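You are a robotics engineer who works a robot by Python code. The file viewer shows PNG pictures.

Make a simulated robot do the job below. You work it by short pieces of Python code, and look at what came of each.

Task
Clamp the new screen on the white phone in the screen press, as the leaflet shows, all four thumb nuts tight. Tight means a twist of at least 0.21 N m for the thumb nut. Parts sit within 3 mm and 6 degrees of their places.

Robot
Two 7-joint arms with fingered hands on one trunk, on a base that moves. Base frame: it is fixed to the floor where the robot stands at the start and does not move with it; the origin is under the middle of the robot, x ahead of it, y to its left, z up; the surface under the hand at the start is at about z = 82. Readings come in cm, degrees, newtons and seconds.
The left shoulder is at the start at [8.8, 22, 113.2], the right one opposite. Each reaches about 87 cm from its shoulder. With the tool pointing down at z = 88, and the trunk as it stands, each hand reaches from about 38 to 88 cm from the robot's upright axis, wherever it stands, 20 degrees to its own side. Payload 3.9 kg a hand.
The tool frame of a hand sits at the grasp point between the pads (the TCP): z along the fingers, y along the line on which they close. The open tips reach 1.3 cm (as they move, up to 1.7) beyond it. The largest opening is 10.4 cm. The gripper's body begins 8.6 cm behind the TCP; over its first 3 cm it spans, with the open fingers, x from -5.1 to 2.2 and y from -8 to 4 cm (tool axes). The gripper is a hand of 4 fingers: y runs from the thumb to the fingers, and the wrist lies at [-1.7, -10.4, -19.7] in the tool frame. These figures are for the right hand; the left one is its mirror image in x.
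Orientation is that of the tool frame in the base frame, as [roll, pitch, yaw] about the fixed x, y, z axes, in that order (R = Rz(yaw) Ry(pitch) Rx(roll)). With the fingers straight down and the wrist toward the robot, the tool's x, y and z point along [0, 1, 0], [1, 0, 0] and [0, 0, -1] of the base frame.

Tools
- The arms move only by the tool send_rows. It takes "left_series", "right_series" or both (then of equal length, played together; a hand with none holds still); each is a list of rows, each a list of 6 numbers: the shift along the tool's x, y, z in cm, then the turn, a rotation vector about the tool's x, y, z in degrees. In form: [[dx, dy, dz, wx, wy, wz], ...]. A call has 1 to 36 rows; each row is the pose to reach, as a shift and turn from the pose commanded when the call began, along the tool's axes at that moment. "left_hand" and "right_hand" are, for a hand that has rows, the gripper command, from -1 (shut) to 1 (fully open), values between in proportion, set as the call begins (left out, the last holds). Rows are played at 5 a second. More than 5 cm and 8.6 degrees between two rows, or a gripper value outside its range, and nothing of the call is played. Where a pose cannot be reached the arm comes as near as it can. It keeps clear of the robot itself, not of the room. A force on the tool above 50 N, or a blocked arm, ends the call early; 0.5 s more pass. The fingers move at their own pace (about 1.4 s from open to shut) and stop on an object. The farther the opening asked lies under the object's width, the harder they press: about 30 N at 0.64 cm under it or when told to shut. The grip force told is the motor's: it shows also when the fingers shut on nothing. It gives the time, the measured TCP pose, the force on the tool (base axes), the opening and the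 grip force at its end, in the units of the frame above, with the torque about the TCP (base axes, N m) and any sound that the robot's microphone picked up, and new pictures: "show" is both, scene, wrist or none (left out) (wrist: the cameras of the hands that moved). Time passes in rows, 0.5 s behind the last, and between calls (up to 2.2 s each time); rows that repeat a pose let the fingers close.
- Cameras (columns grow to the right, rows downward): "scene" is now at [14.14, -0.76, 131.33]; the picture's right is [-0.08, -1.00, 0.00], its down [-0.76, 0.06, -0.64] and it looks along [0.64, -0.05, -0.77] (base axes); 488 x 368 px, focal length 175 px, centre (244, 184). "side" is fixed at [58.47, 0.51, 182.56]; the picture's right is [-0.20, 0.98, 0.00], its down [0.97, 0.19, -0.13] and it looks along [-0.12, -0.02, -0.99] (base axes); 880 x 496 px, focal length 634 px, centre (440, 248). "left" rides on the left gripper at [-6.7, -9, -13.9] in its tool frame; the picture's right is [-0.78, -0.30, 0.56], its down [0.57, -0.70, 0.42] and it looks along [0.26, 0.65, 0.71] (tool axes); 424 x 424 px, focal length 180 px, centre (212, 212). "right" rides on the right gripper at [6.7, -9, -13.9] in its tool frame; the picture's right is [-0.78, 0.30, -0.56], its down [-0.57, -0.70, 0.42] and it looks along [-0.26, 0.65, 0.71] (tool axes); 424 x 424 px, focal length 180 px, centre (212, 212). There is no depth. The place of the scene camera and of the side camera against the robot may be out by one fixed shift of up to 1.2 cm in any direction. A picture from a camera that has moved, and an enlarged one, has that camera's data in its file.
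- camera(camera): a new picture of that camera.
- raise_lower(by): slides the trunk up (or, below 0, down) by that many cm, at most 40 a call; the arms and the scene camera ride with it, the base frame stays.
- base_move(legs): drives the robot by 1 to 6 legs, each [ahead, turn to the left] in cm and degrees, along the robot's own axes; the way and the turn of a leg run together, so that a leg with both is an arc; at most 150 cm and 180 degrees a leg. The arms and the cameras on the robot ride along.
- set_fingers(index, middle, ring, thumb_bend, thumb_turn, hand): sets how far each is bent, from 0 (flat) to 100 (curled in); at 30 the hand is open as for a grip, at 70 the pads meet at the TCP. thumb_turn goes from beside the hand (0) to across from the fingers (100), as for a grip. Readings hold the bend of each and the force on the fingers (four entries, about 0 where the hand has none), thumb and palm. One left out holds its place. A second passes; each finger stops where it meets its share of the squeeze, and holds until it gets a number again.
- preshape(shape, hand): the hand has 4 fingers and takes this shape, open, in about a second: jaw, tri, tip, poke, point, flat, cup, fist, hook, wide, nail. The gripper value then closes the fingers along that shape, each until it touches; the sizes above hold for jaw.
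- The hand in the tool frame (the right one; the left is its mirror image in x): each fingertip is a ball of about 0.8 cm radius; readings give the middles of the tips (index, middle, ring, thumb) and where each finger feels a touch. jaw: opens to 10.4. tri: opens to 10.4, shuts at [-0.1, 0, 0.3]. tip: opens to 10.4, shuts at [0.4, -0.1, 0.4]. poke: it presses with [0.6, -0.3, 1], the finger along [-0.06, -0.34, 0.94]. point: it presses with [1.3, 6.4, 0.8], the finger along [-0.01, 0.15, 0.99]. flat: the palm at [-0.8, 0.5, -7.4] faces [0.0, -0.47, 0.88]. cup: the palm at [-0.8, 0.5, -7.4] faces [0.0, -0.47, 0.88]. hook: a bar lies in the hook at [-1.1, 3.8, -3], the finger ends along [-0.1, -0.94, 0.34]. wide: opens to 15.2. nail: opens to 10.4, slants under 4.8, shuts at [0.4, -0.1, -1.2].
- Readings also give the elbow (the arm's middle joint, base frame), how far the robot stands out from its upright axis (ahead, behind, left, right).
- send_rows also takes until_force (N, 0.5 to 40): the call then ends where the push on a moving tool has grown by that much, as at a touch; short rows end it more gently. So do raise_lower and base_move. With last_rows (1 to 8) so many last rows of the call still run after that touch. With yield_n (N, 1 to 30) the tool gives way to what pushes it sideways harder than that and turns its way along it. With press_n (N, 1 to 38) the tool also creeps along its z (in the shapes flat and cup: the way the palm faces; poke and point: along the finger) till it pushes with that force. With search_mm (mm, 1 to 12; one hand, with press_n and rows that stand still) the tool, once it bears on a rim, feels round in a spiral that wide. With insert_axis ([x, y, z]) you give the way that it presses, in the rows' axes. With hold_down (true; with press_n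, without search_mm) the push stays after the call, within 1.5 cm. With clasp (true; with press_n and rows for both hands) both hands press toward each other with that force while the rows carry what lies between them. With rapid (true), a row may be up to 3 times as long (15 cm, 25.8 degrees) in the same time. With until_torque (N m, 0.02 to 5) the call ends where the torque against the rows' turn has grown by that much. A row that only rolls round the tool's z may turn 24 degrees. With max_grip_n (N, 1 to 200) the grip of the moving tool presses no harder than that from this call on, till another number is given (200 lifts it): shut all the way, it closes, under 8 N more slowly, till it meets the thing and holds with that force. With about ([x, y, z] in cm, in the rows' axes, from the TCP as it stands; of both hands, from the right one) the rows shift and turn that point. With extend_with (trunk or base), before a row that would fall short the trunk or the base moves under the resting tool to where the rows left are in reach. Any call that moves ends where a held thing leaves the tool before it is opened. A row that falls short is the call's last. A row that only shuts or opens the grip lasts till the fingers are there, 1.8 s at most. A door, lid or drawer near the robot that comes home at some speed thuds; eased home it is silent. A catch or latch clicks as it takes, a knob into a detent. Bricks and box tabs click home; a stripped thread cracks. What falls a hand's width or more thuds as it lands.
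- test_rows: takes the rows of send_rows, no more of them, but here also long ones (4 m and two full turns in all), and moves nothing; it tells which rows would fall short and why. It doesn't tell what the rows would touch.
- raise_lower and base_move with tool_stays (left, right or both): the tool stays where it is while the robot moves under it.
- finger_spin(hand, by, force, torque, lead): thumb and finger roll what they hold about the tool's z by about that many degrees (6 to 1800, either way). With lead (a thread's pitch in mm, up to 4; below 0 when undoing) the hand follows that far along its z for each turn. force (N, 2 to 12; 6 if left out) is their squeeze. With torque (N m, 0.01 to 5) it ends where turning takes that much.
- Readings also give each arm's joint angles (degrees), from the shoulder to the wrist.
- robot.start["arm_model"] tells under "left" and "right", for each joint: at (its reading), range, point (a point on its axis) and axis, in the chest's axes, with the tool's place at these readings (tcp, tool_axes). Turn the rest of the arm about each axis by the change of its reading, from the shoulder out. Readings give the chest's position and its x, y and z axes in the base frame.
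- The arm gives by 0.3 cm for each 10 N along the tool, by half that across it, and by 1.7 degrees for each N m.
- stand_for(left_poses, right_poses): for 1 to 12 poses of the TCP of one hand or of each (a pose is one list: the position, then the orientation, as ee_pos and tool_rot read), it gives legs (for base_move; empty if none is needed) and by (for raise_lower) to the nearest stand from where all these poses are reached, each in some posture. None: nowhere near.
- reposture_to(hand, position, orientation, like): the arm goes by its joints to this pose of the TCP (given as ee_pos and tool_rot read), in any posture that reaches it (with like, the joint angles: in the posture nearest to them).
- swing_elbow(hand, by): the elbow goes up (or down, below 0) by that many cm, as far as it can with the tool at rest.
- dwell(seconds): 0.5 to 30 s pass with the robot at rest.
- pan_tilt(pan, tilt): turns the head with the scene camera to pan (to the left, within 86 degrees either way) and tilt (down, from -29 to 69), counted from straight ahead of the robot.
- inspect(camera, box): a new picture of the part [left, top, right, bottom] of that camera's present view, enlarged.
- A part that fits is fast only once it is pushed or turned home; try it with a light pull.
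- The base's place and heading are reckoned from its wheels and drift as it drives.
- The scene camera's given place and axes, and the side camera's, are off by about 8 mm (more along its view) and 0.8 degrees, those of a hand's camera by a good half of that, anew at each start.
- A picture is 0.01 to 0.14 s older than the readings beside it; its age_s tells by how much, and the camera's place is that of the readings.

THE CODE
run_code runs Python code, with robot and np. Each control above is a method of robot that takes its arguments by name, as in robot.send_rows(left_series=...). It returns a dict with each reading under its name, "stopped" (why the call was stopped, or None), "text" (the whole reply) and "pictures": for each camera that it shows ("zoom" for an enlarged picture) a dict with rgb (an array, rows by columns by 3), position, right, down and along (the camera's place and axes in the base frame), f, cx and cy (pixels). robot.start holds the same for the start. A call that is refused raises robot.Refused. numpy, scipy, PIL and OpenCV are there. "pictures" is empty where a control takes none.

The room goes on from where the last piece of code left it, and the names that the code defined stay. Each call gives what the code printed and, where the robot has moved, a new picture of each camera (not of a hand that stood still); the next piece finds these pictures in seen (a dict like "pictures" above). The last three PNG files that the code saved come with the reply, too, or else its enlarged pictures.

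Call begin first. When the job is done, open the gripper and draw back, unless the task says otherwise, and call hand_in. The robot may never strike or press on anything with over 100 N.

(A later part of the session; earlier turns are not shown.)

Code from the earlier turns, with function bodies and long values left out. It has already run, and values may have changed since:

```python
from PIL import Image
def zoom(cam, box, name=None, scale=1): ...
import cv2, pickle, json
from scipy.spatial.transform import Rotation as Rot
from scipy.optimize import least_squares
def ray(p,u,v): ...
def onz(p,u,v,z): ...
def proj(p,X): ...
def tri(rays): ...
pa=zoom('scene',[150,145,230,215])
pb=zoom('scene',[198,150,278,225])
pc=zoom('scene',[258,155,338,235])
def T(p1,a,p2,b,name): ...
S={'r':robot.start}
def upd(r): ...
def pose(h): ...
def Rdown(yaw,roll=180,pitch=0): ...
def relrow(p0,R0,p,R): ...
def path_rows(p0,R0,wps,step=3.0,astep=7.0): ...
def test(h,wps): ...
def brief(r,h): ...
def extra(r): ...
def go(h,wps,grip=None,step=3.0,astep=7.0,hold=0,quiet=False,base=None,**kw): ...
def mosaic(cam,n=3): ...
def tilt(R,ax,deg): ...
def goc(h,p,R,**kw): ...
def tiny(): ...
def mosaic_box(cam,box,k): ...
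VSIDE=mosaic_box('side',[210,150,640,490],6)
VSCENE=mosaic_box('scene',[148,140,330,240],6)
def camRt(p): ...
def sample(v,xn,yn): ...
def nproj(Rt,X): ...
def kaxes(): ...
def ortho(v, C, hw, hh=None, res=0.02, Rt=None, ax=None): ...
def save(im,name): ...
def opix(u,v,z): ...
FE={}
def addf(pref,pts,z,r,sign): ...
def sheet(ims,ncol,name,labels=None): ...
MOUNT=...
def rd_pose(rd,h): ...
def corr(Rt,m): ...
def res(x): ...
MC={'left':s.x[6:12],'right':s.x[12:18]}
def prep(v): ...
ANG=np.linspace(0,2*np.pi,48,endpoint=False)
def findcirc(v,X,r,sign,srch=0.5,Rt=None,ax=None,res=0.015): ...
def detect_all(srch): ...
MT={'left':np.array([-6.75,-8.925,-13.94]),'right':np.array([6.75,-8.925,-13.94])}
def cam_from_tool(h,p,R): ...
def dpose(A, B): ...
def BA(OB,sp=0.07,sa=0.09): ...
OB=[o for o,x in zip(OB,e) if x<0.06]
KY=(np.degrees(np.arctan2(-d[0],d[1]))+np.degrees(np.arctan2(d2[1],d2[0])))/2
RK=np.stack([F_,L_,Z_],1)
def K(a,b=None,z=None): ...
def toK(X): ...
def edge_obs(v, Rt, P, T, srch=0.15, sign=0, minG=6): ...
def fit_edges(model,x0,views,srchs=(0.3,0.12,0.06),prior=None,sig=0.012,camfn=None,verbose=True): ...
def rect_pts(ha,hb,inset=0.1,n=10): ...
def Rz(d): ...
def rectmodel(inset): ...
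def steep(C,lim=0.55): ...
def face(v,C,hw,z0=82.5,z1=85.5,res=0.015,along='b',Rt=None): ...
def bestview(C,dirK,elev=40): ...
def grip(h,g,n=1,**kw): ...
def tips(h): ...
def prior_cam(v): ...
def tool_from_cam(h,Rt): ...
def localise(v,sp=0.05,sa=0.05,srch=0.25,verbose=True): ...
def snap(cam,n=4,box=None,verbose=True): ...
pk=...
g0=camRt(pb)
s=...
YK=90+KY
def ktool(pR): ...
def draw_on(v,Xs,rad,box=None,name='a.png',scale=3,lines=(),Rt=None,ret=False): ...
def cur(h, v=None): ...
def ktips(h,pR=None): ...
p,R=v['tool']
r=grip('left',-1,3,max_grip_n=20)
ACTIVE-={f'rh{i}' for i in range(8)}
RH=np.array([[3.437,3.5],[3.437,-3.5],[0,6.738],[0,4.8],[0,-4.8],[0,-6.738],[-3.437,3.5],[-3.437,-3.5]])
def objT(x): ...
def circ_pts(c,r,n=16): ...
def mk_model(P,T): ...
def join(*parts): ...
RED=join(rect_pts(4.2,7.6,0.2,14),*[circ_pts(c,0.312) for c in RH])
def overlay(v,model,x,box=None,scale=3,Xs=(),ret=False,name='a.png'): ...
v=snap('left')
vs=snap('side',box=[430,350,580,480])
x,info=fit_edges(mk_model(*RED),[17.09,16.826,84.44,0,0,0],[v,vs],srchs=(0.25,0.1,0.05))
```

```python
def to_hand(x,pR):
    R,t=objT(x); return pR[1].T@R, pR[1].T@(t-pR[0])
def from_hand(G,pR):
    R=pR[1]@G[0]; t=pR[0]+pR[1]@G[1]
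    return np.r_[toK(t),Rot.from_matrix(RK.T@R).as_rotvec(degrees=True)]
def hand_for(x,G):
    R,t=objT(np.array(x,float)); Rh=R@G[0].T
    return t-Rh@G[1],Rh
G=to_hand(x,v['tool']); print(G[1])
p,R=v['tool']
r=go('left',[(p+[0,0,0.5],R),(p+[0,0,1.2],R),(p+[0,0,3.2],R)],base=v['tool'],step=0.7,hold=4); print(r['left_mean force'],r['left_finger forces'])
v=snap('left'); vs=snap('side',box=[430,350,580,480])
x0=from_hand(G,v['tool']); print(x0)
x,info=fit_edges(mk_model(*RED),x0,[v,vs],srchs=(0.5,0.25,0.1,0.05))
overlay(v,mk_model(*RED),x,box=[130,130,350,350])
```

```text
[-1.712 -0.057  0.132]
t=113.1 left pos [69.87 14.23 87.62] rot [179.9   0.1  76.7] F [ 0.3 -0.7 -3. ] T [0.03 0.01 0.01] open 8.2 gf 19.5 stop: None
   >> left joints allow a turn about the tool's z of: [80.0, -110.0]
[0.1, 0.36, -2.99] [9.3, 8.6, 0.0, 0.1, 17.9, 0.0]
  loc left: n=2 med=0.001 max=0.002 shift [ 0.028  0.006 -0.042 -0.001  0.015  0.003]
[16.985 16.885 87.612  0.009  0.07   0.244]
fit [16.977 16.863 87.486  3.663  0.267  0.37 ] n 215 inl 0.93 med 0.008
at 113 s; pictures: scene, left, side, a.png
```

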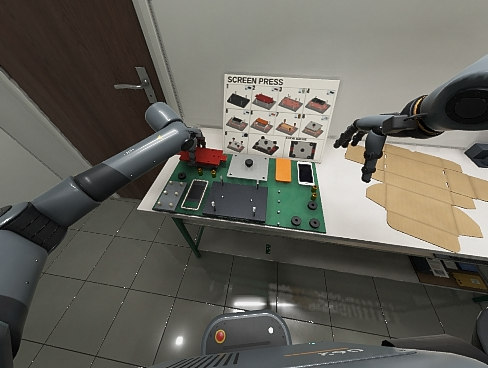

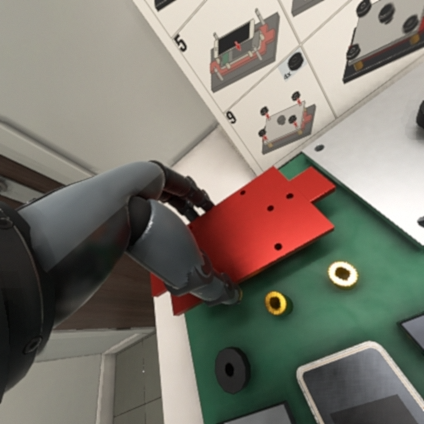

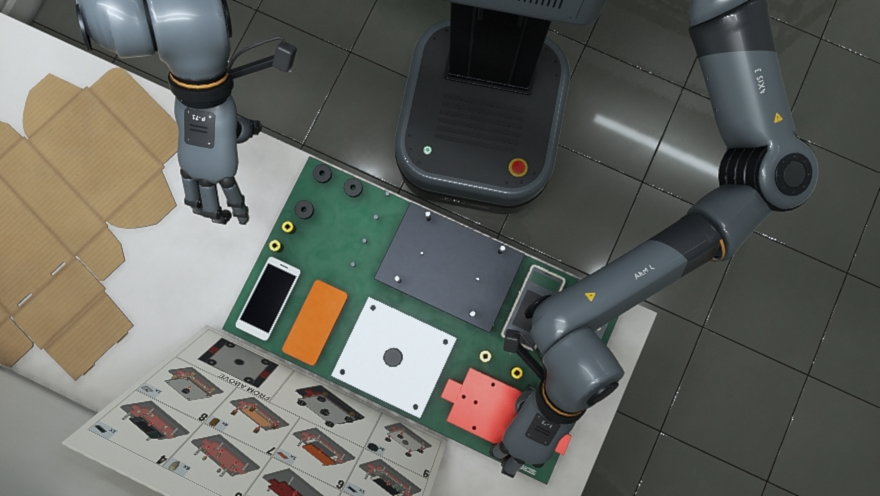

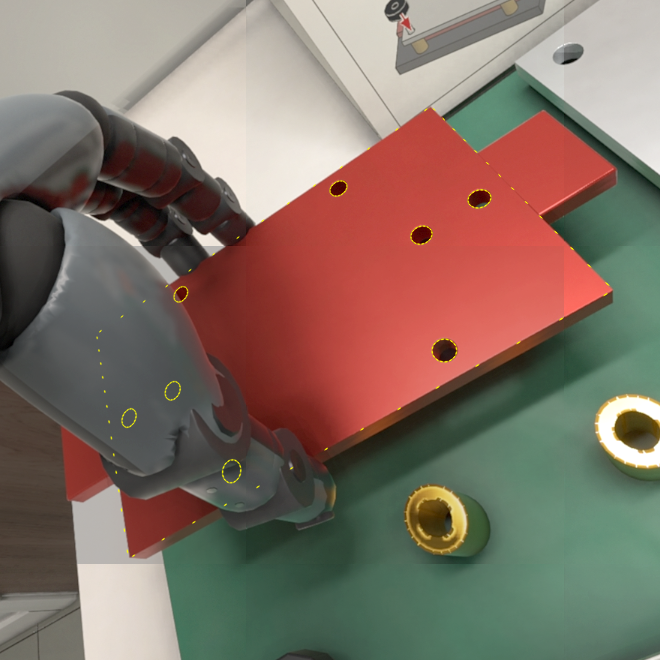

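```python
G=to_hand(x,v['tool'])
w1=hand_for([17,16.8,92.3,0,0,0],G); w2=hand_for([0,0,92.0,0,0,0],G)
r=go('left',[w1,w2],base=v['tool'],step=1.5,hold=4); print(r['left_mean force'],r['left_finger forces'])
v=snap('left'); vs=snap('side')
x0=from_hand(G,v['tool']); print(x0)
x,info=fit_edges(mk_model(*RED),x0,[v,vs],srchs=(0.5,0.25,0.1,0.05))
overlay(v,mk_model(*RED),x,box=[130,130,400,400],scale=2.5)
```

```text
t=118.0 left pos [49.39  1.88 92.15] rot [179.9   3.8  76.2] F [-0.9 -0.3 -2.5] T [0.04 0.02 0.03] open 8.16 gf 20.0 stop: None
   >> left joints allow a turn about the tool's z of: [240.0, -90.0]
[0.04, 0.12, -2.92] [8.8, 8.6, 0.1, 0.0, 17.2, 0.0]
  loc left: n=9 med=0.003 max=0.017 shift [-0.071 -0.031  0.056  0.038  0.009 -0.084]
[-0.007  0.054 92.014  0.023  0.169 -0.049]
fit [-0.034  0.071 91.931  2.271  0.142 -0.39 ] n 233 inl 0.99 med 0.009
at 118 s; pictures: scene, left, side, a.png
```

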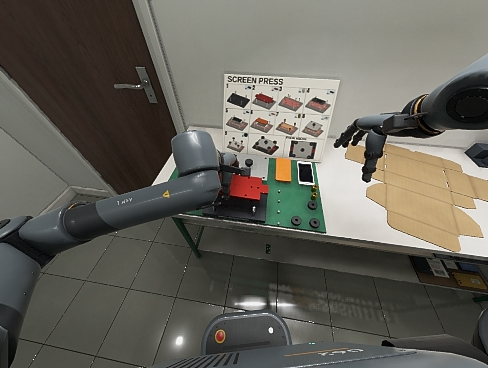

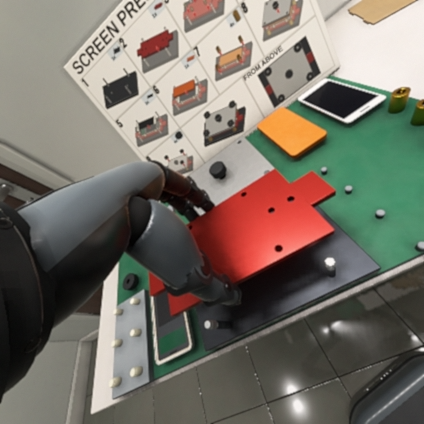

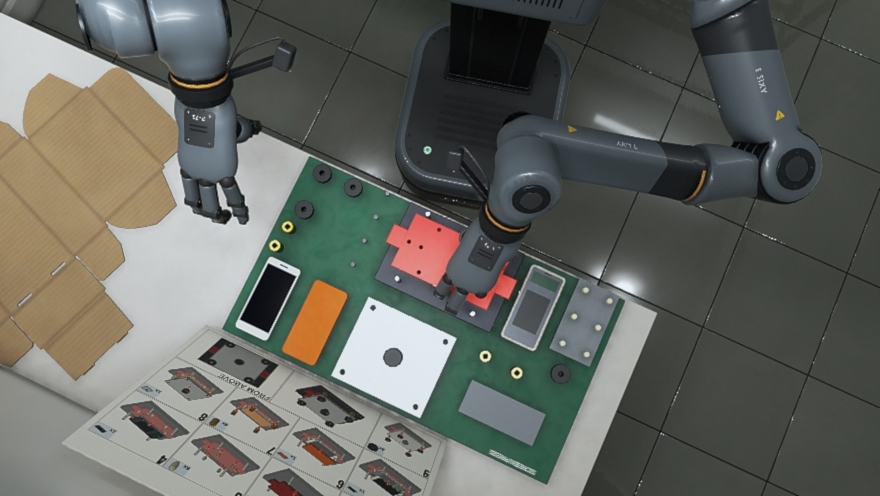

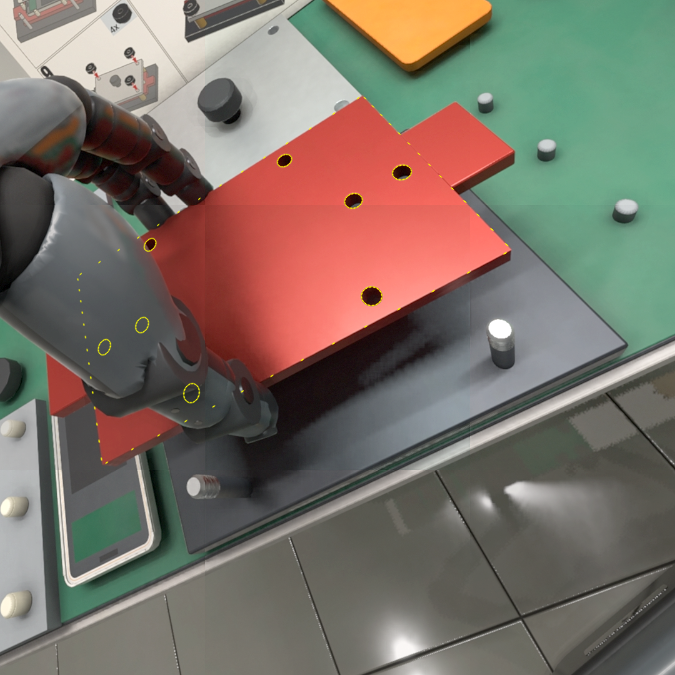

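```python
G=to_hand(x,v['tool'])
w2=hand_for([0,0,86.35,-0.6,0,0],G)
w1=hand_for([0,0,90.5,-0.6,0,0],G)
r=go('left',[w1,w2],base=v['tool'],step=1.5,hold=2,grip=-1,max_grip_n=32); print(r['left_mean force'],r['left_finger forces'])
v=snap('left'); vs=snap('side')
x0=from_hand(G,v['tool']); print(x0)
x,info=fit_edges(mk_model(*RED),x0,[v,vs],srchs=(0.5,0.25,0.1,0.05))
print(ktips('left',v['tool']))
overlay(v,mk_model(*RED),x,box=[130,130,400,400],scale=2.5)
```

```text
t=119.5 left pos [49.34  1.77 86.23] rot [179.6   6.6  76.7] F [ 1.3 -0.1 -2.6] T [0.06 0.02 0.02] open 8.15 gf 30.1 stop: None
   >> left joints allow a turn about the tool's z of: [240.0, -90.0]
[-0.07, 0.3, -2.57] [13.5, 14.0, 0.0, 0.0, 27.5, 0.0]
  loc left: n=10 med=0.003 max=0.028 shift [-0.014 -0.069 -0.018  0.044  0.009 -0.017]
[ 0.001 -0.103 86.149 -0.524 -0.126  0.098]
fit [-0.015 -0.1   86.146 -0.185 -0.275  0.092] n 221 inl 0.98 med 0.007
[[ 4.73   0.555 85.997]
 [ 4.696  2.667 85.811]
 [-0.367  5.383 92.352]
 [-4.719  1.728 85.961]]
at 120 s; pictures: scene, left, side, a.png
```

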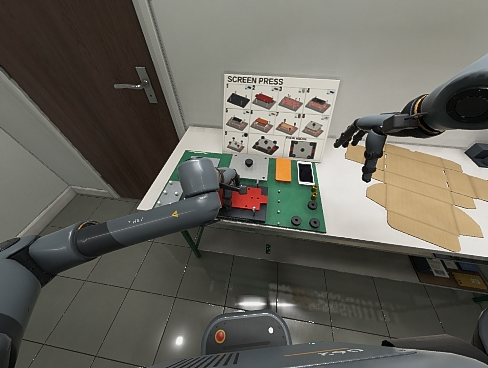

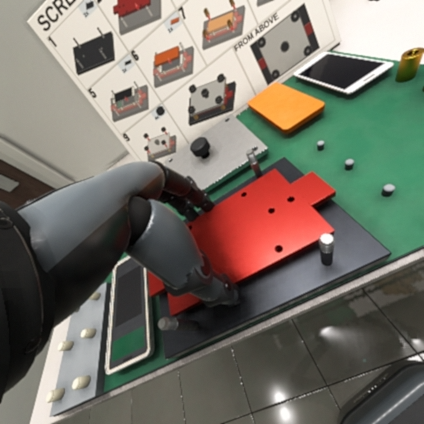

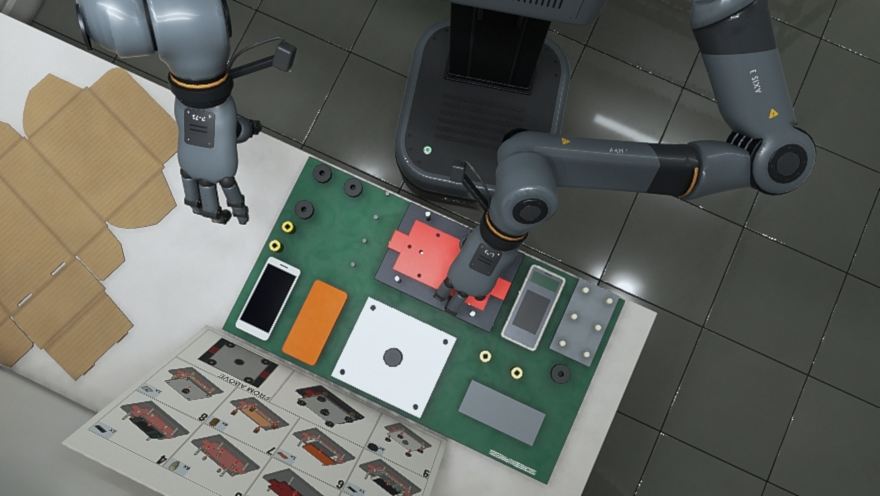

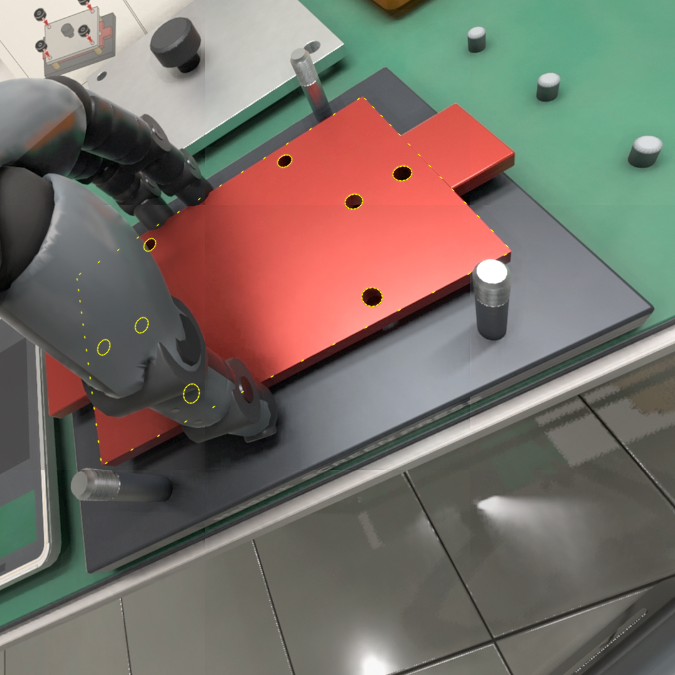

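```python
G=to_hand(x,v['tool'])
def nudge(h,ds,v=None,**kw):
    # ds: list of shifts in kit axes (cumulative), orientation kept
    p,R=pose(h)
    return go(h,[(p+RK@np.array(d,float),R) for d in ds],**kw)
r=nudge('left',[[0.015,0.09,-0.1],[0.015,0.09,-0.1],[0.015,0.09,-0.75]],step=0.15,hold=1,until_force=5); print(r.get('left_mean force'),r['left_finger forces'])
v=snap('left'); vs=snap('side')
x0=from_hand(G,v['tool']); print(x0)
x,info=fit_edges(mk_model(*RED),x0,[v,vs],srchs=(0.25,0.1,0.05))
print(ktips('left',v['tool']))
overlay(v,mk_model(*RED),x,box=[130,130,400,400],scale=2.5)
```

```text
t=121.3 left pos [49.42  1.78 85.83] rot [179.6   6.6  76.7] F [ 0.3 -0.1 -1.5] T [ 0.03 -0.07  0.04] open 8.15 gf 30.1 stop: None
   >> left joints allow a turn about the tool's z of: [240.0, -90.0]
None [13.5, 14.5, 0.1, 0.0, 27.5, 0.0]
  loc left: n=10 med=0.005 max=0.024 shift [ 0.003 -0.01  -0.021 -0.035 -0.014 -0.034]
[-0.001  0.038 85.698 -0.197 -0.295  0.109]
fit [ 0.002  0.038 85.694 -0.204 -0.316  0.116] n 221 inl 0.97 med 0.008
[[ 4.745  0.695 85.551]
 [ 4.71   2.807 85.364]
 [-0.356  5.523 91.903]
 [-4.704  1.865 85.511]]
at 121 s; pictures: scene, left, side, a.png
```

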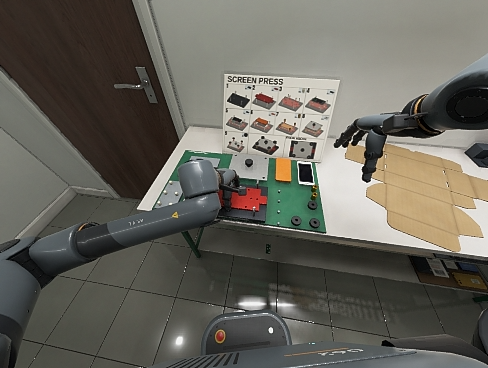

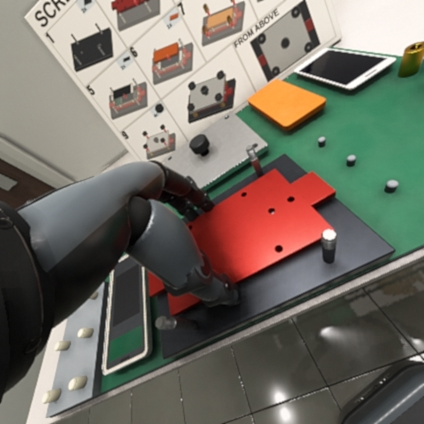

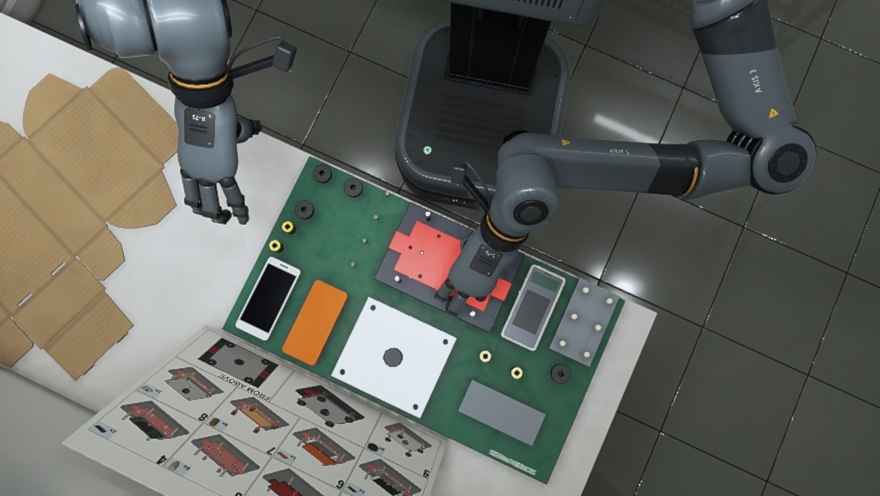

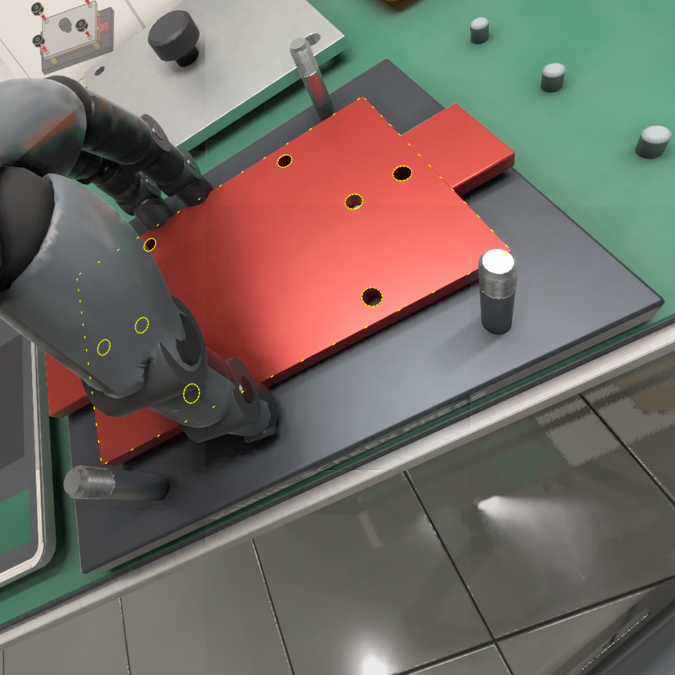

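```python
r=nudge('left',[[0,-0.03,-0.1],[0,-0.03,-0.6]],step=0.1,hold=2,until_force=7); print(r.get('left_mean force'),r['left_finger forces'])
v=snap('left'); vs=snap('side')
x0=from_hand(G,v['tool']); print(x0)
x,info=fit_edges(mk_model(*RED),x0,[v,vs],srchs=(0.25,0.1,0.05))
print(ktips('left',v['tool']))
save(ortho(vs,K(0,0,85.3),11,7.5,res=0.03)[0],'a.png')
```

```text
t=123.1 left pos [49.46  1.85 85.75] rot [179.2   6.3  76.7] F [-0.1  0.9 -0.7] T [ 0.07 -0.12 -0.01] open 8.16 gf 29.8 stop: stopped in row 6 (left hand): the force on the tool changed by as much as was asked; the commanded pose now lies on the row's line, as far along as the tool got
   >> left joints allow a turn about the tool's z of: [240.0, -90.0] | stopped in row 6 (left hand): the force on the tool changed by as much as was asked; the commanded pose now lies on the row's line, as far along as the tool got
None [13.7, 16.0, 0.0, 0.0, 28.1, 0.0]
  loc left: n=10 med=0.004 max=0.027 shift [-0.001 -0.003 -0.003  0.03   0.027  0.018]
[ 0.019  0.032 85.637  0.055 -0.673  0.054]
fit [ 0.012  0.025 85.615  0.677 -0.698  0.087] n 222 inl 0.98 med 0.007
[[ 4.766  0.685 85.524]
 [ 4.735  2.798 85.346]
 [-0.372  5.489 91.864]
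 [-4.681  1.864 85.427]]
at 123 s; pictures: scene, side, a.png
```

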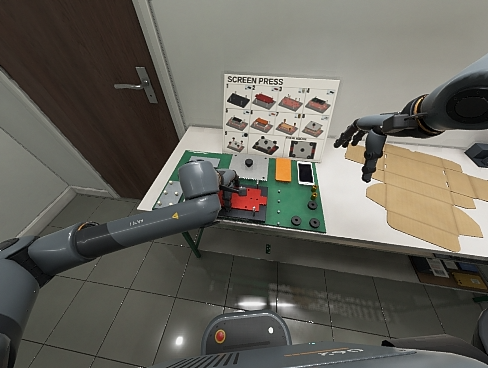

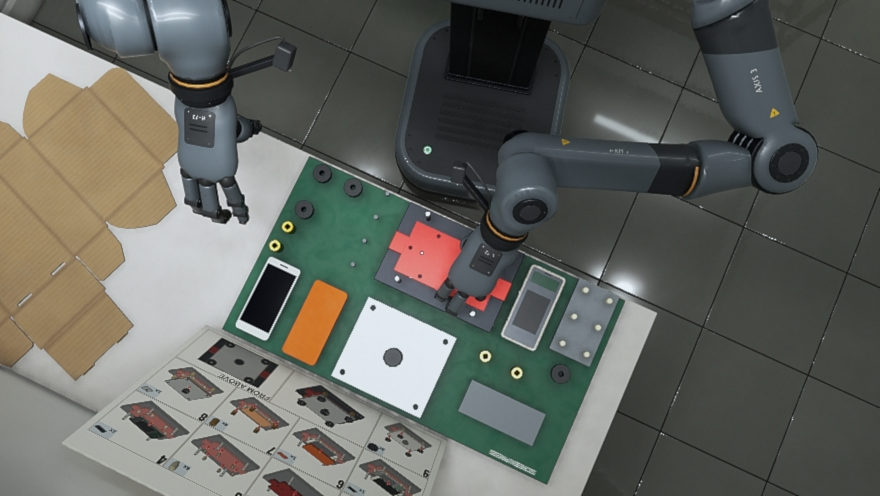

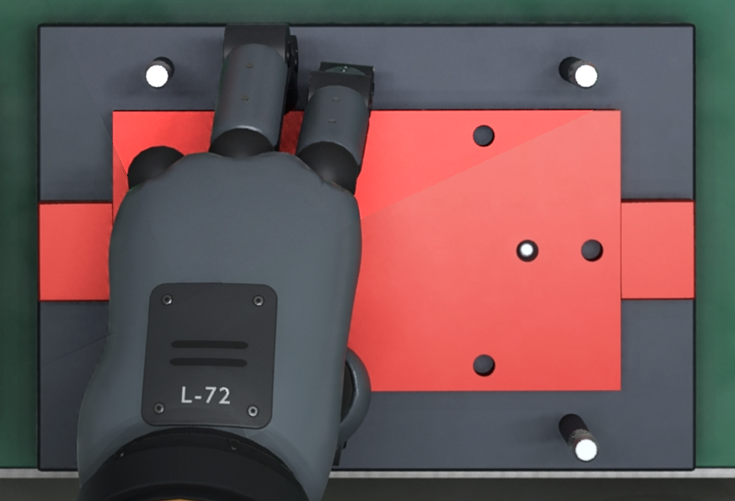

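```python
r=grip('left',0.9,3); brief(r,'left'); extra(r)
r=nudge('left',[[0,0,1],[0,0,7]],step=1.0,hold=1)
ACTIVE-={'dw0','dw1'}
v=snap('left'); vs=snap('side')
x,info=fit_edges(mk_model(*RED),[0,0,85.4,0,0,0],[v,vs],srchs=(0.3,0.1,0.05))
overlay(v,mk_model(*RED),x,box=[130,130,400,400],scale=2.5)
```

```text
t=125.0 left pos [49.46  1.84 85.73] rot [179.5   6.5  76.6] F [-0.1 -0.2  0.3] T [ 0.   -0.06  0.  ] open 9.86 gf 0.1 stop: None
   >> left joints allow a turn about the tool's z of: [240.0, -90.0]
t=126.9 left pos [49.42  1.71 92.67] rot [179.6   6.5  76.6] F [0.5 0.  0.4] T [ 0.01 -0.01  0.01] open 9.83 gf 0.0 stop: None
   >> left joints allow a turn about the tool's z of: [240.0, -90.0]
  loc left: n=14 med=0.003 max=0.017 shift [-0.009 -0.023  0.064 -0.038 -0.035 -0.011]
fit [-0.029  0.021 85.245  0.038 -0.14   0.016] n 239 inl 0.95 med 0.007
at 127 s; pictures: scene, left, side, a.png
```

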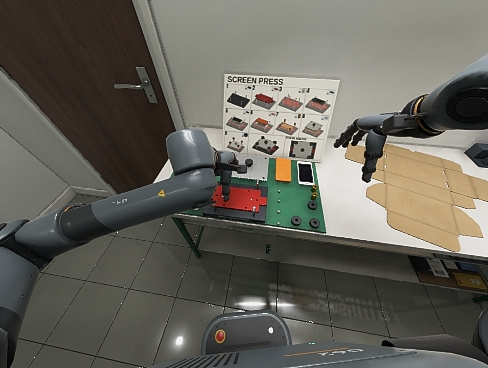

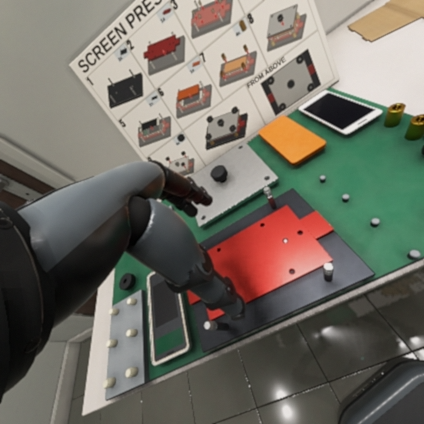

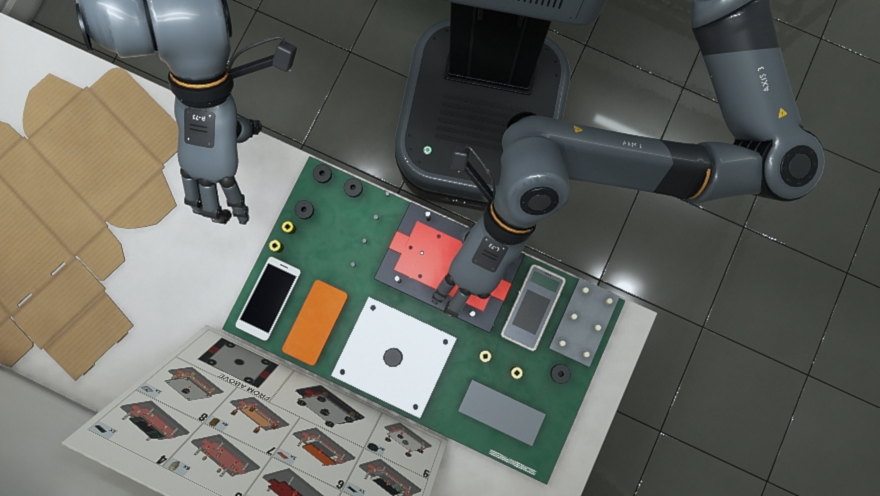

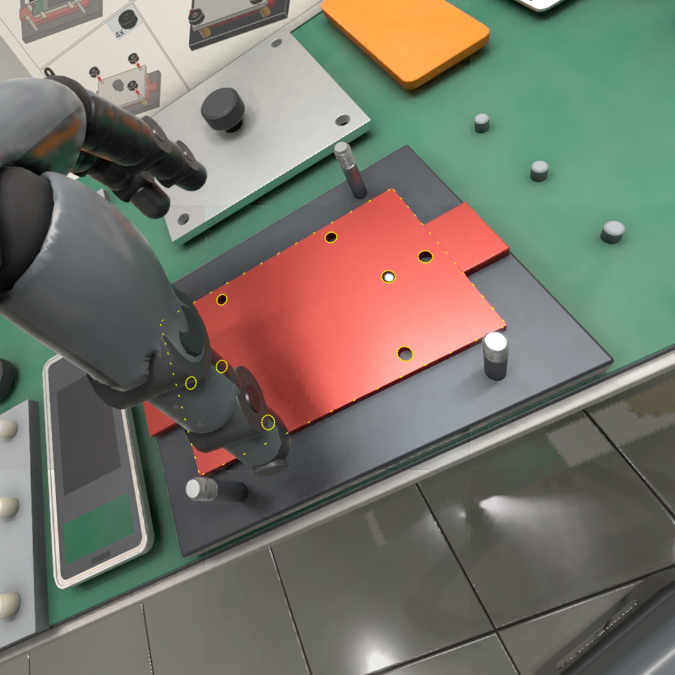

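```python
XRED=x.copy()
r=go('left',[(K(0,3.0,92),Rdown(YK))],grip=-0.8,hold=6)
r=go('left',[(K(0,3.0,87.2),Rdown(YK))],hold=2)
r=nudge('left',[[0,0,-1.4]],step=0.1,until_force=8,hold=0); print(r['left_finger forces'],r.get('left_mean force'))
r=upd(robot.dwell(seconds=0.6)); print(r['left_finger forces'],r.get('left_mean force'))
v=snap('left'); print(ktool(v['tool'])); print(ktips('left',v['tool'])); print(tips('left'))
vr=snap('right')
p,R=v['tool']; TP=[p+R@t for t in tips('left')[[0,1,3]]]
c=proj(vr['full'],TP[0])[0]; print(c)
a=draw_on(v,TP,0.8,box=[160,170,280,290],scale=5,ret=True)
bx=[int(c[0])-50,int(c[1])-70,int(c[0])+70,int(c[1])+50]
b=draw_on(vr,TP,0.8,box=bx,scale=5,ret=True)
sheet([a,b],2,'a.png')
```

```text
t=128.8 left pos [49.74  3.08 92.07] rot [-179.9    0.3   76.7] F [-0.4 -0.6  0.6] T [ 0.01 -0.04  0.02] open 1.17 gf 0.0 stop: None
   >> left joints allow a turn about the tool's z of: [240.0, -90.0]
t=129.7 left pos [49.44  3.1  87.14] rot [-179.7   -0.3   76.2] F [ 0.4 -0.7  0.2] T [-0.01  0.03  0.03] open 1.0 gf 0.0 stop: None
   >> left joints allow a turn about the tool's z of: [240.0, -90.0]
t=132.8 left pos [49.67  3.05 86.59] rot [-179.7   -0.3   76.2] F [0.6 0.3 0.7] T [ 0.01 -0.02  0.  ] open 1.0 gf 0.1 stop: stopped in row 13 (left hand): the force on the tool changed by as much as was asked; the commanded pose now lies on the row's line, as far along as the tool got
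   >> left joints allow a turn about the tool's z of: [240.0, -90.0] | stopped in row 13 (left hand): the force on the tool changed by as much as was asked; the commanded pose now lies on the row's line, as far along as the tool got
[0.0, 0.1, 0.0, 0.0, 0.7, 0.0] None
[0.1, 0.1, 0.0, 0.0, 0.0, 0.0] [0.0, 0.08, 0.27]
  loc left: n=10 med=0.005 max=0.028 shift [ 0.073  0.08  -0.014  0.038  0.027  0.029]
(array([-0.067,  2.993, 86.491]), array([ 0.243,  0.219, -0.252]))
[[ 1.198  2.159 86.112]
 [ 1.236  4.12  86.   ]
 [-0.743  6.054 91.876]
 [-1.457  3.    86.326]]
[[-0.83  1.27  0.37]
 [ 1.13  1.3   0.49]
 [ 3.08 -0.71 -5.37]
 [ 0.   -1.39  0.17]]
  loc right: n=12 med=0.008 max=0.036 shift [-0.062  0.018 -0.021 -0.088 -0.047 -0.001]
[  2.954 141.106]
at 133 s; pictures: scene, left, side, a.png
```

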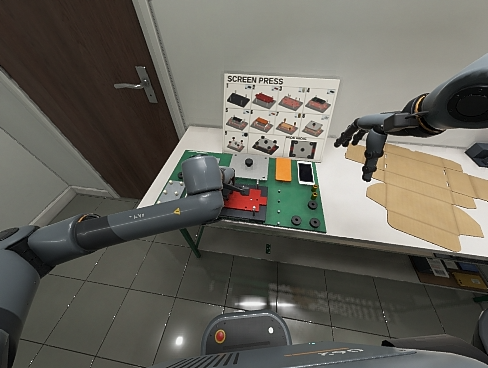

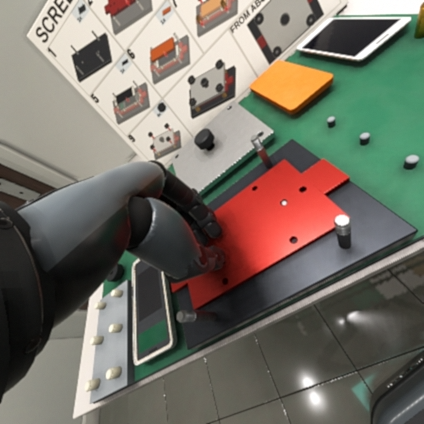

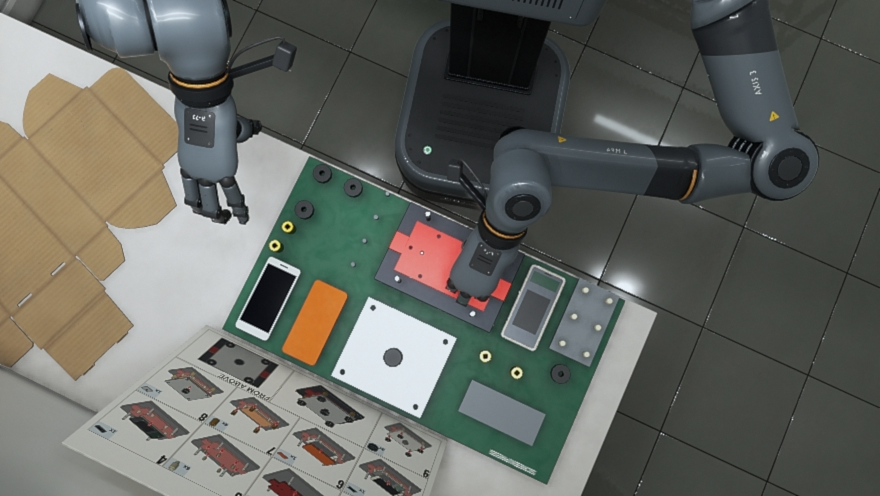

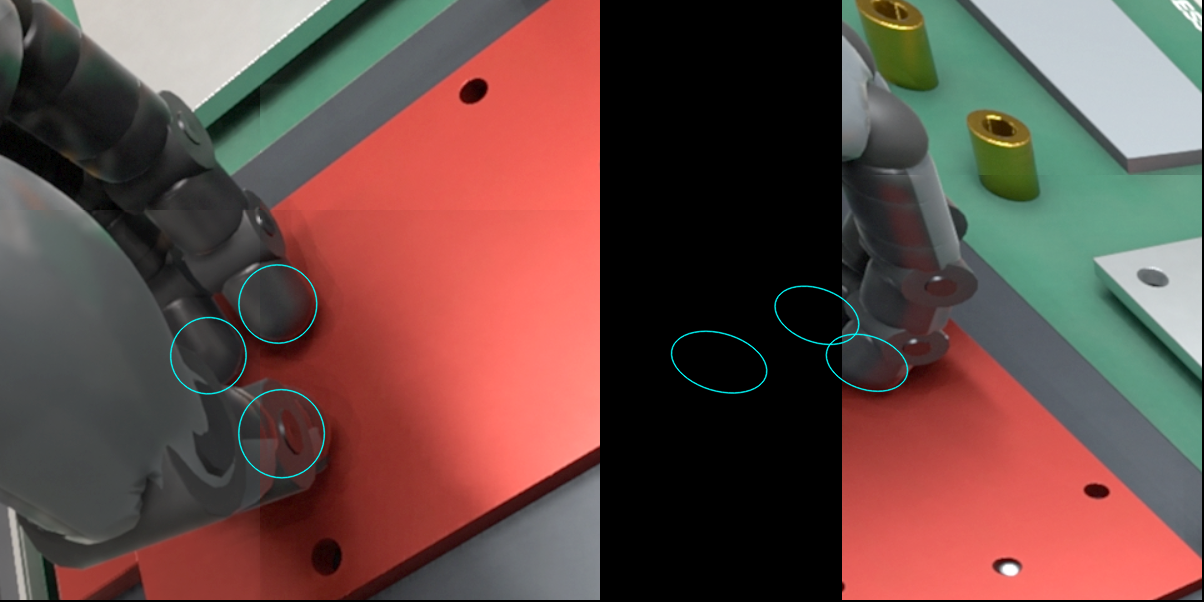

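```python
r=go('left',[(K(0,3.0,88),Rdown(YK)),(K(0,-3.0,88),Rdown(YK)),(K(0,-3.0,87.1),Rdown(YK))],hold=1,quiet=True)
r=nudge('left',[[0,0,-1.3]],step=0.1,until_force=8,hold=0); print(r['left_finger forces'])
print(ktool(cur('left')))
r=go('left',[(K(0,-3.0,92.5),Rdown(YK)),(K(0,6,92.5),Rdown(YK))],hold=2,quiet=True)
v=snap('left'); vs=snap('side')
x,info=fit_edges(mk_model(*RED),XRED,[v,vs],srchs=(0.1,0.05)); XRED=x
Rr,tr=objT(np.r_[x[:2],85.242,0,0,x[5]])
for i,c in enumerate(RH):
    FE[f'H{i}']=dict(X=tr+Rr@np.r_[c,0],r=0.312,sign=-1)
    if i not in (3,4): ACTIVE.add(f'H{i}')
    print(i,toK(FE[f'H{i}']['X']))
PINS=[np.array([a,b,85.14]) for a in (3.497,-1.0,-5.498) for b in (24.685,20.68)]
r=go('left',[(K(3.5,20.68,92.5),Rdown(YK)),(K(3.5,20.68,88),Rdown(YK))],grip=-0.55,hold=3)
v=snap('left'); print(ktool(v['tool'])); print(tips('left'))
p,R=v['tool']; TP=[p+R@t for t in tips('left')[[0,1,3]]]
draw_on(v,TP,0.8,box=[160,170,300,310],scale=4)
```

```text
t=137.6 left pos [48.23 -2.75 86.53] rot [179.8   0.2  76.1] F [-0.6 -0.4 -0.6] T [-0.03  0.01  0.01] open 1.33 gf 0.0 stop: stopped in row 11 (left hand): the force on the tool changed by as much as was asked; the commanded pose now lies on the row's line, as far along as the tool got
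   >> left joints allow a turn about the tool's z of: [240.0, -90.0] | stopped in row 11 (left hand): the force on the tool changed by as much as was asked; the commanded pose now lies on the row's line, as far along as the tool got
[0.1, 0.0, 0.0, 0.0, 0.0, 0.0]
(array([-0.037, -2.996, 86.601]), array([-0.193, -0.272, -0.234]))
  loc left: n=13 med=0.005 max=0.017 shift [ 0.007  0.001  0.01  -0.015 -0.011 -0.006]
fit [-0.029  0.022 85.252  0.033 -0.096  0.02 ] n 316 inl 0.97 med 0.006
0 [ 3.407  3.523 85.242]
1 [ 3.409 -3.477 85.242]
2 [-0.032  6.76  85.242]
3 [-0.031  4.822 85.242]
4 [-0.028 -4.778 85.242]
5 [-0.027 -6.716 85.242]
6 [-3.467  3.521 85.242]
7 [-3.465 -3.479 85.242]
t=141.9 left pos [57.31 19.25 88.05] rot [180.    0.2  76.4] F [ 0.5  0.1 -0.9] T [ 0.02  0.   -0.04] open 2.44 gf 0.0 stop: None
   >> left joints allow a turn about the tool's z of: [210.0, -120.0]
  loc left: n=10 med=0.009 max=0.017 shift [-0.034 -0.046 -0.061 -0.012 -0.101  0.026]
(array([ 3.618, 20.648, 88.15 ]), array([-0.145, -0.017,  0.106]))
[[-0.92  2.01  0.44]
 [ 1.08  1.94  0.43]
 [ 3.08 -0.71 -5.37]
 [-0.09 -1.99  0.41]]
at 142 s; pictures: scene, left, side, a.png
```

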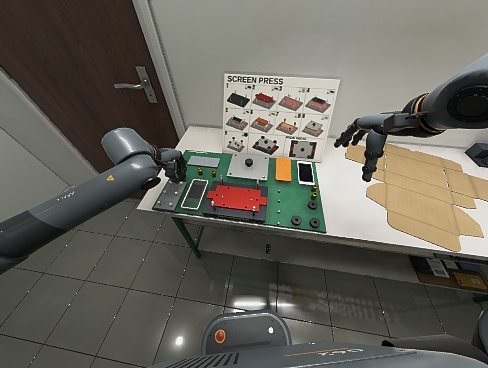

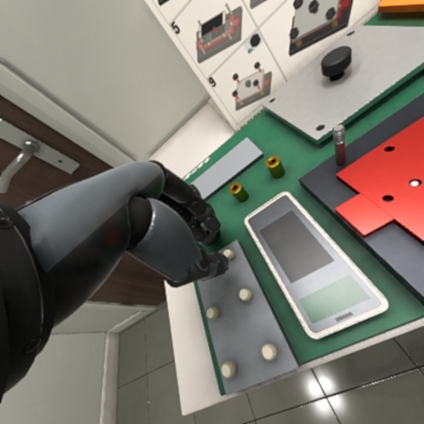

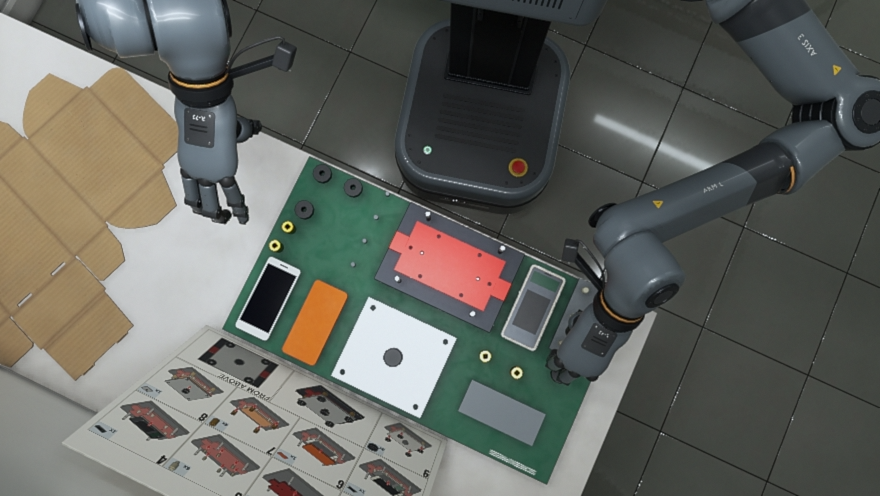

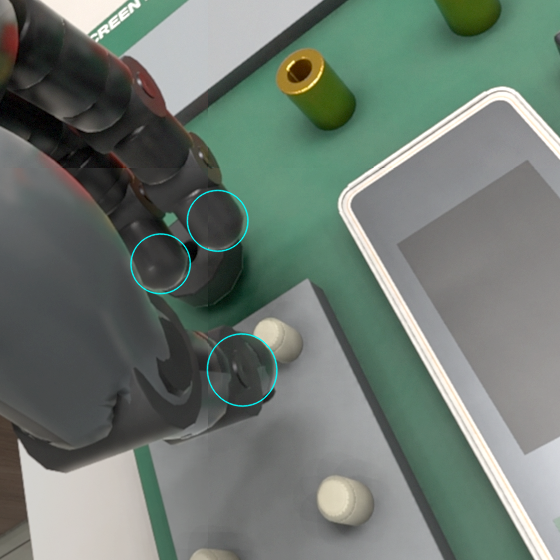

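```python
def servo(h,pk,R,tol=0.05,n=3,verbose=True,**kw):
    # put the tool at kit position pk by the readings; translation-only corrections
    for i in range(n):
        c=cur(h); d=np.array(pk,float)-toK(c[0])
        if np.abs(d).max()<tol: break
        r=nudge(h,[d*0.8],hold=1,quiet=True,**kw)
        if r['stopped']: print(r['stopped']); break
    c=cur(h)
    if verbose: print('  servo',i,ktool(c))
    return c
pk=PINS[1]
r=go('left',[(K(pk[0]-0.2,pk[1]-0.1,86.8),Rdown(YK))],base=v['tool'],grip=-0.66,hold=3,quiet=True)
c=servo('left',[pk[0]-0.2,pk[1]-0.1,86.8],None,tol=0.08)
d=np.array([pk[0]-0.2,pk[1]-0.1,85.27])-toK(c[0])
r=nudge('left',[d],step=0.25,until_force=3,hold=2)
ACTIVE-={'pin1'}
v=snap('left'); print(ktool(v['tool'])); print(ktips('left',v['tool'])-[pk[0],pk[1],83.85])
p,R=v['tool']; TP=[p+R@t for t in tips('left')[[0,1,3]]]
draw_on(v,TP,0.8,box=[170,190,270,290],scale=5)
```

```text
servo 2 (array([ 3.206, 20.581, 86.818]), array([-0.146, -0.023,  0.031]))
t=146.8 left pos [56.93 19.38 85.36] rot [180.    0.2  76.4] F [ 0.  -0.4 -0.1] T [ 0.01  0.01 -0.04] open 1.85 gf 0.0 stop: None
   >> left joints allow a turn about the tool's z of: [210.0, -120.0]
  loc left: n=10 med=0.007 max=0.023 shift [ 0.011 -0.053  0.042 -0.043 -0.056 -0.026]
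(array([ 3.292, 20.651, 85.377]), array([-0.146, -0.036,  0.113]))
[[ 1.407 -0.807  1.149]
 [ 1.483  1.093  1.255]
 [-1.034  2.913  6.929]
 [-2.095 -0.014  1.275]]
at 147 s; pictures: scene, left, side, a.png
```

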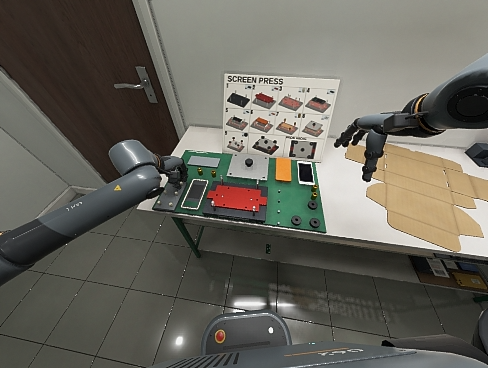

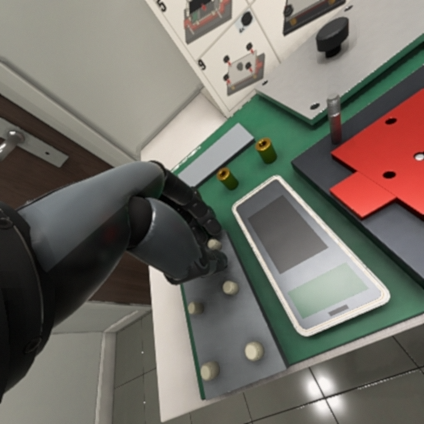

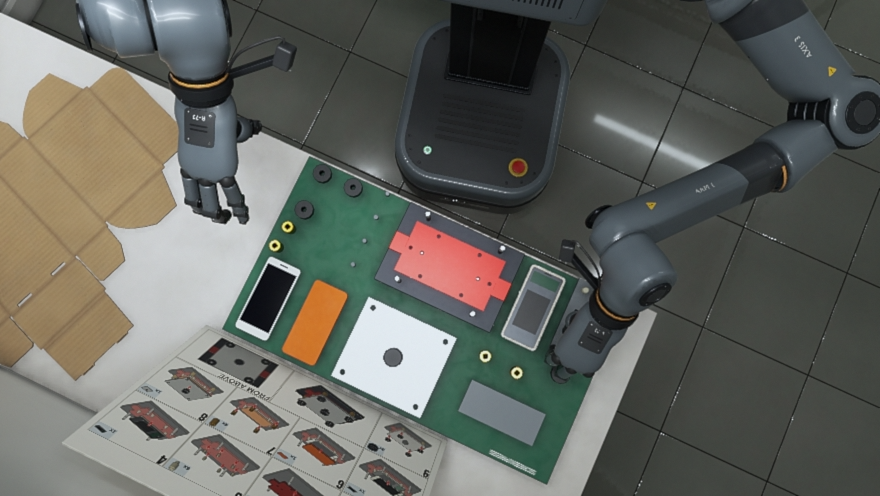

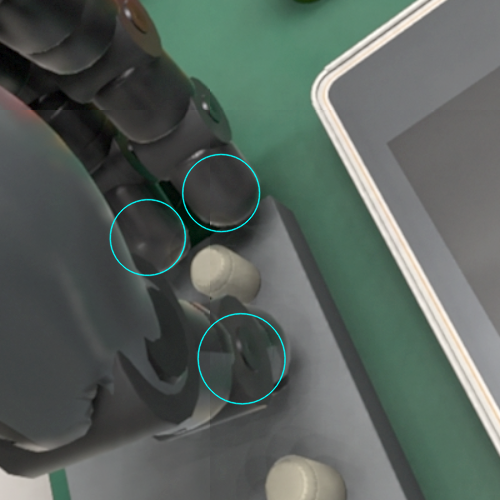

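```python
r=nudge('left',[[0.0,-0.06,-0.22]],step=0.1,until_force=3,hold=2)
r=grip('left',-1,4,max_grip_n=8); brief(r,'left'); print(r['left_finger forces'],tips('left'),r.get('left_mean force'))
v=snap('left'); print(ktool(v['tool'])); print(ktips('left',v['tool'])-[pk[0],pk[1],83.85])
o=findcirc(v,K(pk),0.397,1,0.3); print(toK(o['X']),o['r'],o['score'],o['inl'])
p,R=v['tool']; TP=[p+R@t for t in tips('left')[[0,1,3]]]
draw_on(v,TP,0.8,box=[170,190,270,290],scale=5)
```

```text
t=148.0 left pos [57.11 19.36 85.17] rot [180.    0.2  76.4] F [ 0.1 -0.5  0.5] T [0.   0.   0.02] open 1.85 gf 0.1 stop: None
   >> left joints allow a turn about the tool's z of: [210.0, -120.0]
t=150.3 left pos [57.09 19.37 85.17] rot [180.    0.2  76.4] F [-0.2 -0.8 -0.3] T [-0.01  0.    0.  ] open 0.26 gf 6.9 stop: None
[2.4, 2.9, 0.0, 0.0, 5.7, 0.1] [[-0.73  0.75  0.42]
 [ 1.    0.93  0.34]
 [ 3.   -0.59 -6.37]
 [ 0.   -0.78  0.21]] [-0.46, 0.15, 0.04]
  loc left: n=10 med=0.008 max=0.029 shift [ 0.02  -0.06   0.085  0.013 -0.033  0.063]
(array([ 3.412, 20.569, 85.14 ]), array([-0.133, -0.031,  0.119]))
[[ 0.667 -0.84   0.873]
 [ 0.843  0.891  0.949]
 [-0.685  2.903  7.653]
 [-0.865 -0.113  1.08 ]]
[ 3.782 20.849 85.14 ] 0.3867274812790659 0.6500869 0.4583333333333333
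at 150 s; pictures: scene, left, side, a.png
```

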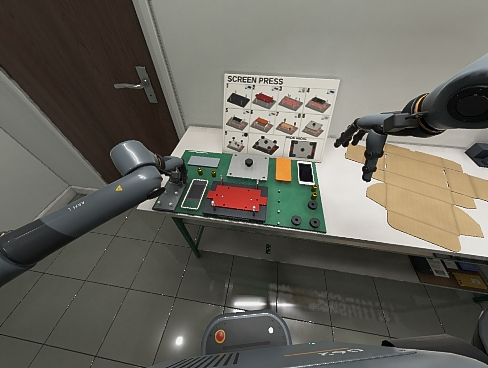

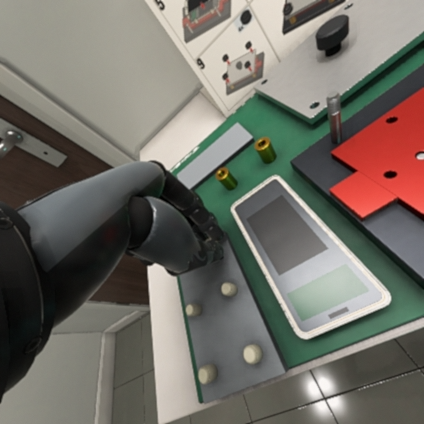

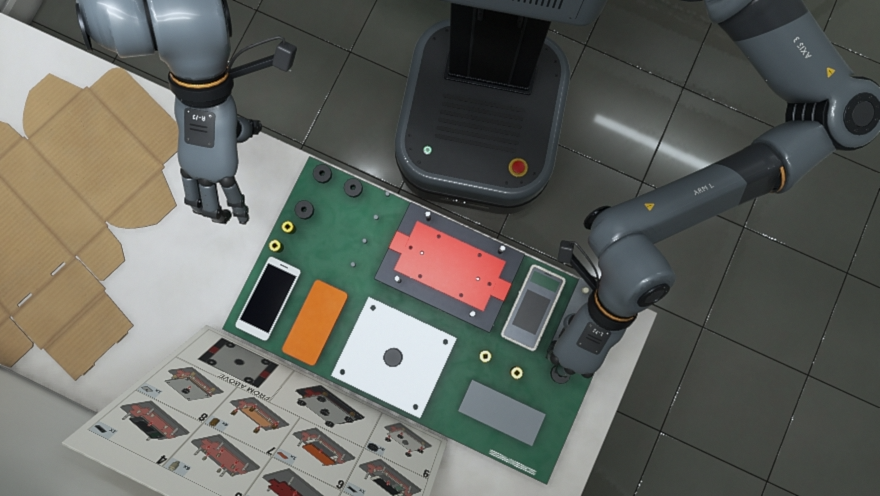

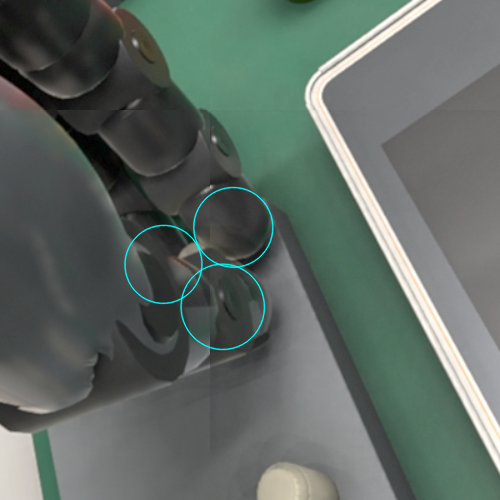

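```python
vc=snap('scene',box=[150,140,260,230])
c=proj(vc['full'],K(pk))[0]; print(c)
def around(v,X,half=14,scale=18,Xs=(),lines=(),ret=True):
    xn,yn=nproj(v['Rt'],X); f=v['full']; u,w=int(f['cx']+f['f']*xn),int(f['cy']+f['f']*yn)
    return draw_on(v,Xs,0.8,box=[u-half,w-half,u+half,w+half],scale=scale,lines=lines,ret=True)
def ring(C,r,R=None):
    P=np.stack([r*np.cos(ANG),r*np.sin(ANG),0*ANG],1); P=np.r_[P,P[:1]]
    return C+(P if R is None else P@R.T)
a=around(vc,K(pk),Xs=TP,lines=[ring(K(pk),0.4),ring(K(pk[0],pk[1],83.85),0.5)])
b=around(vc,K(pk))
sheet([a,b],2,'a.png')
```

```text
loc scene: n=22 med=0.010 max=0.047 shift [-0.003  0.029 -0.02   0.021  0.008  0.008]
[177.141 178.443]
at 150 s; pictures: a.png
```

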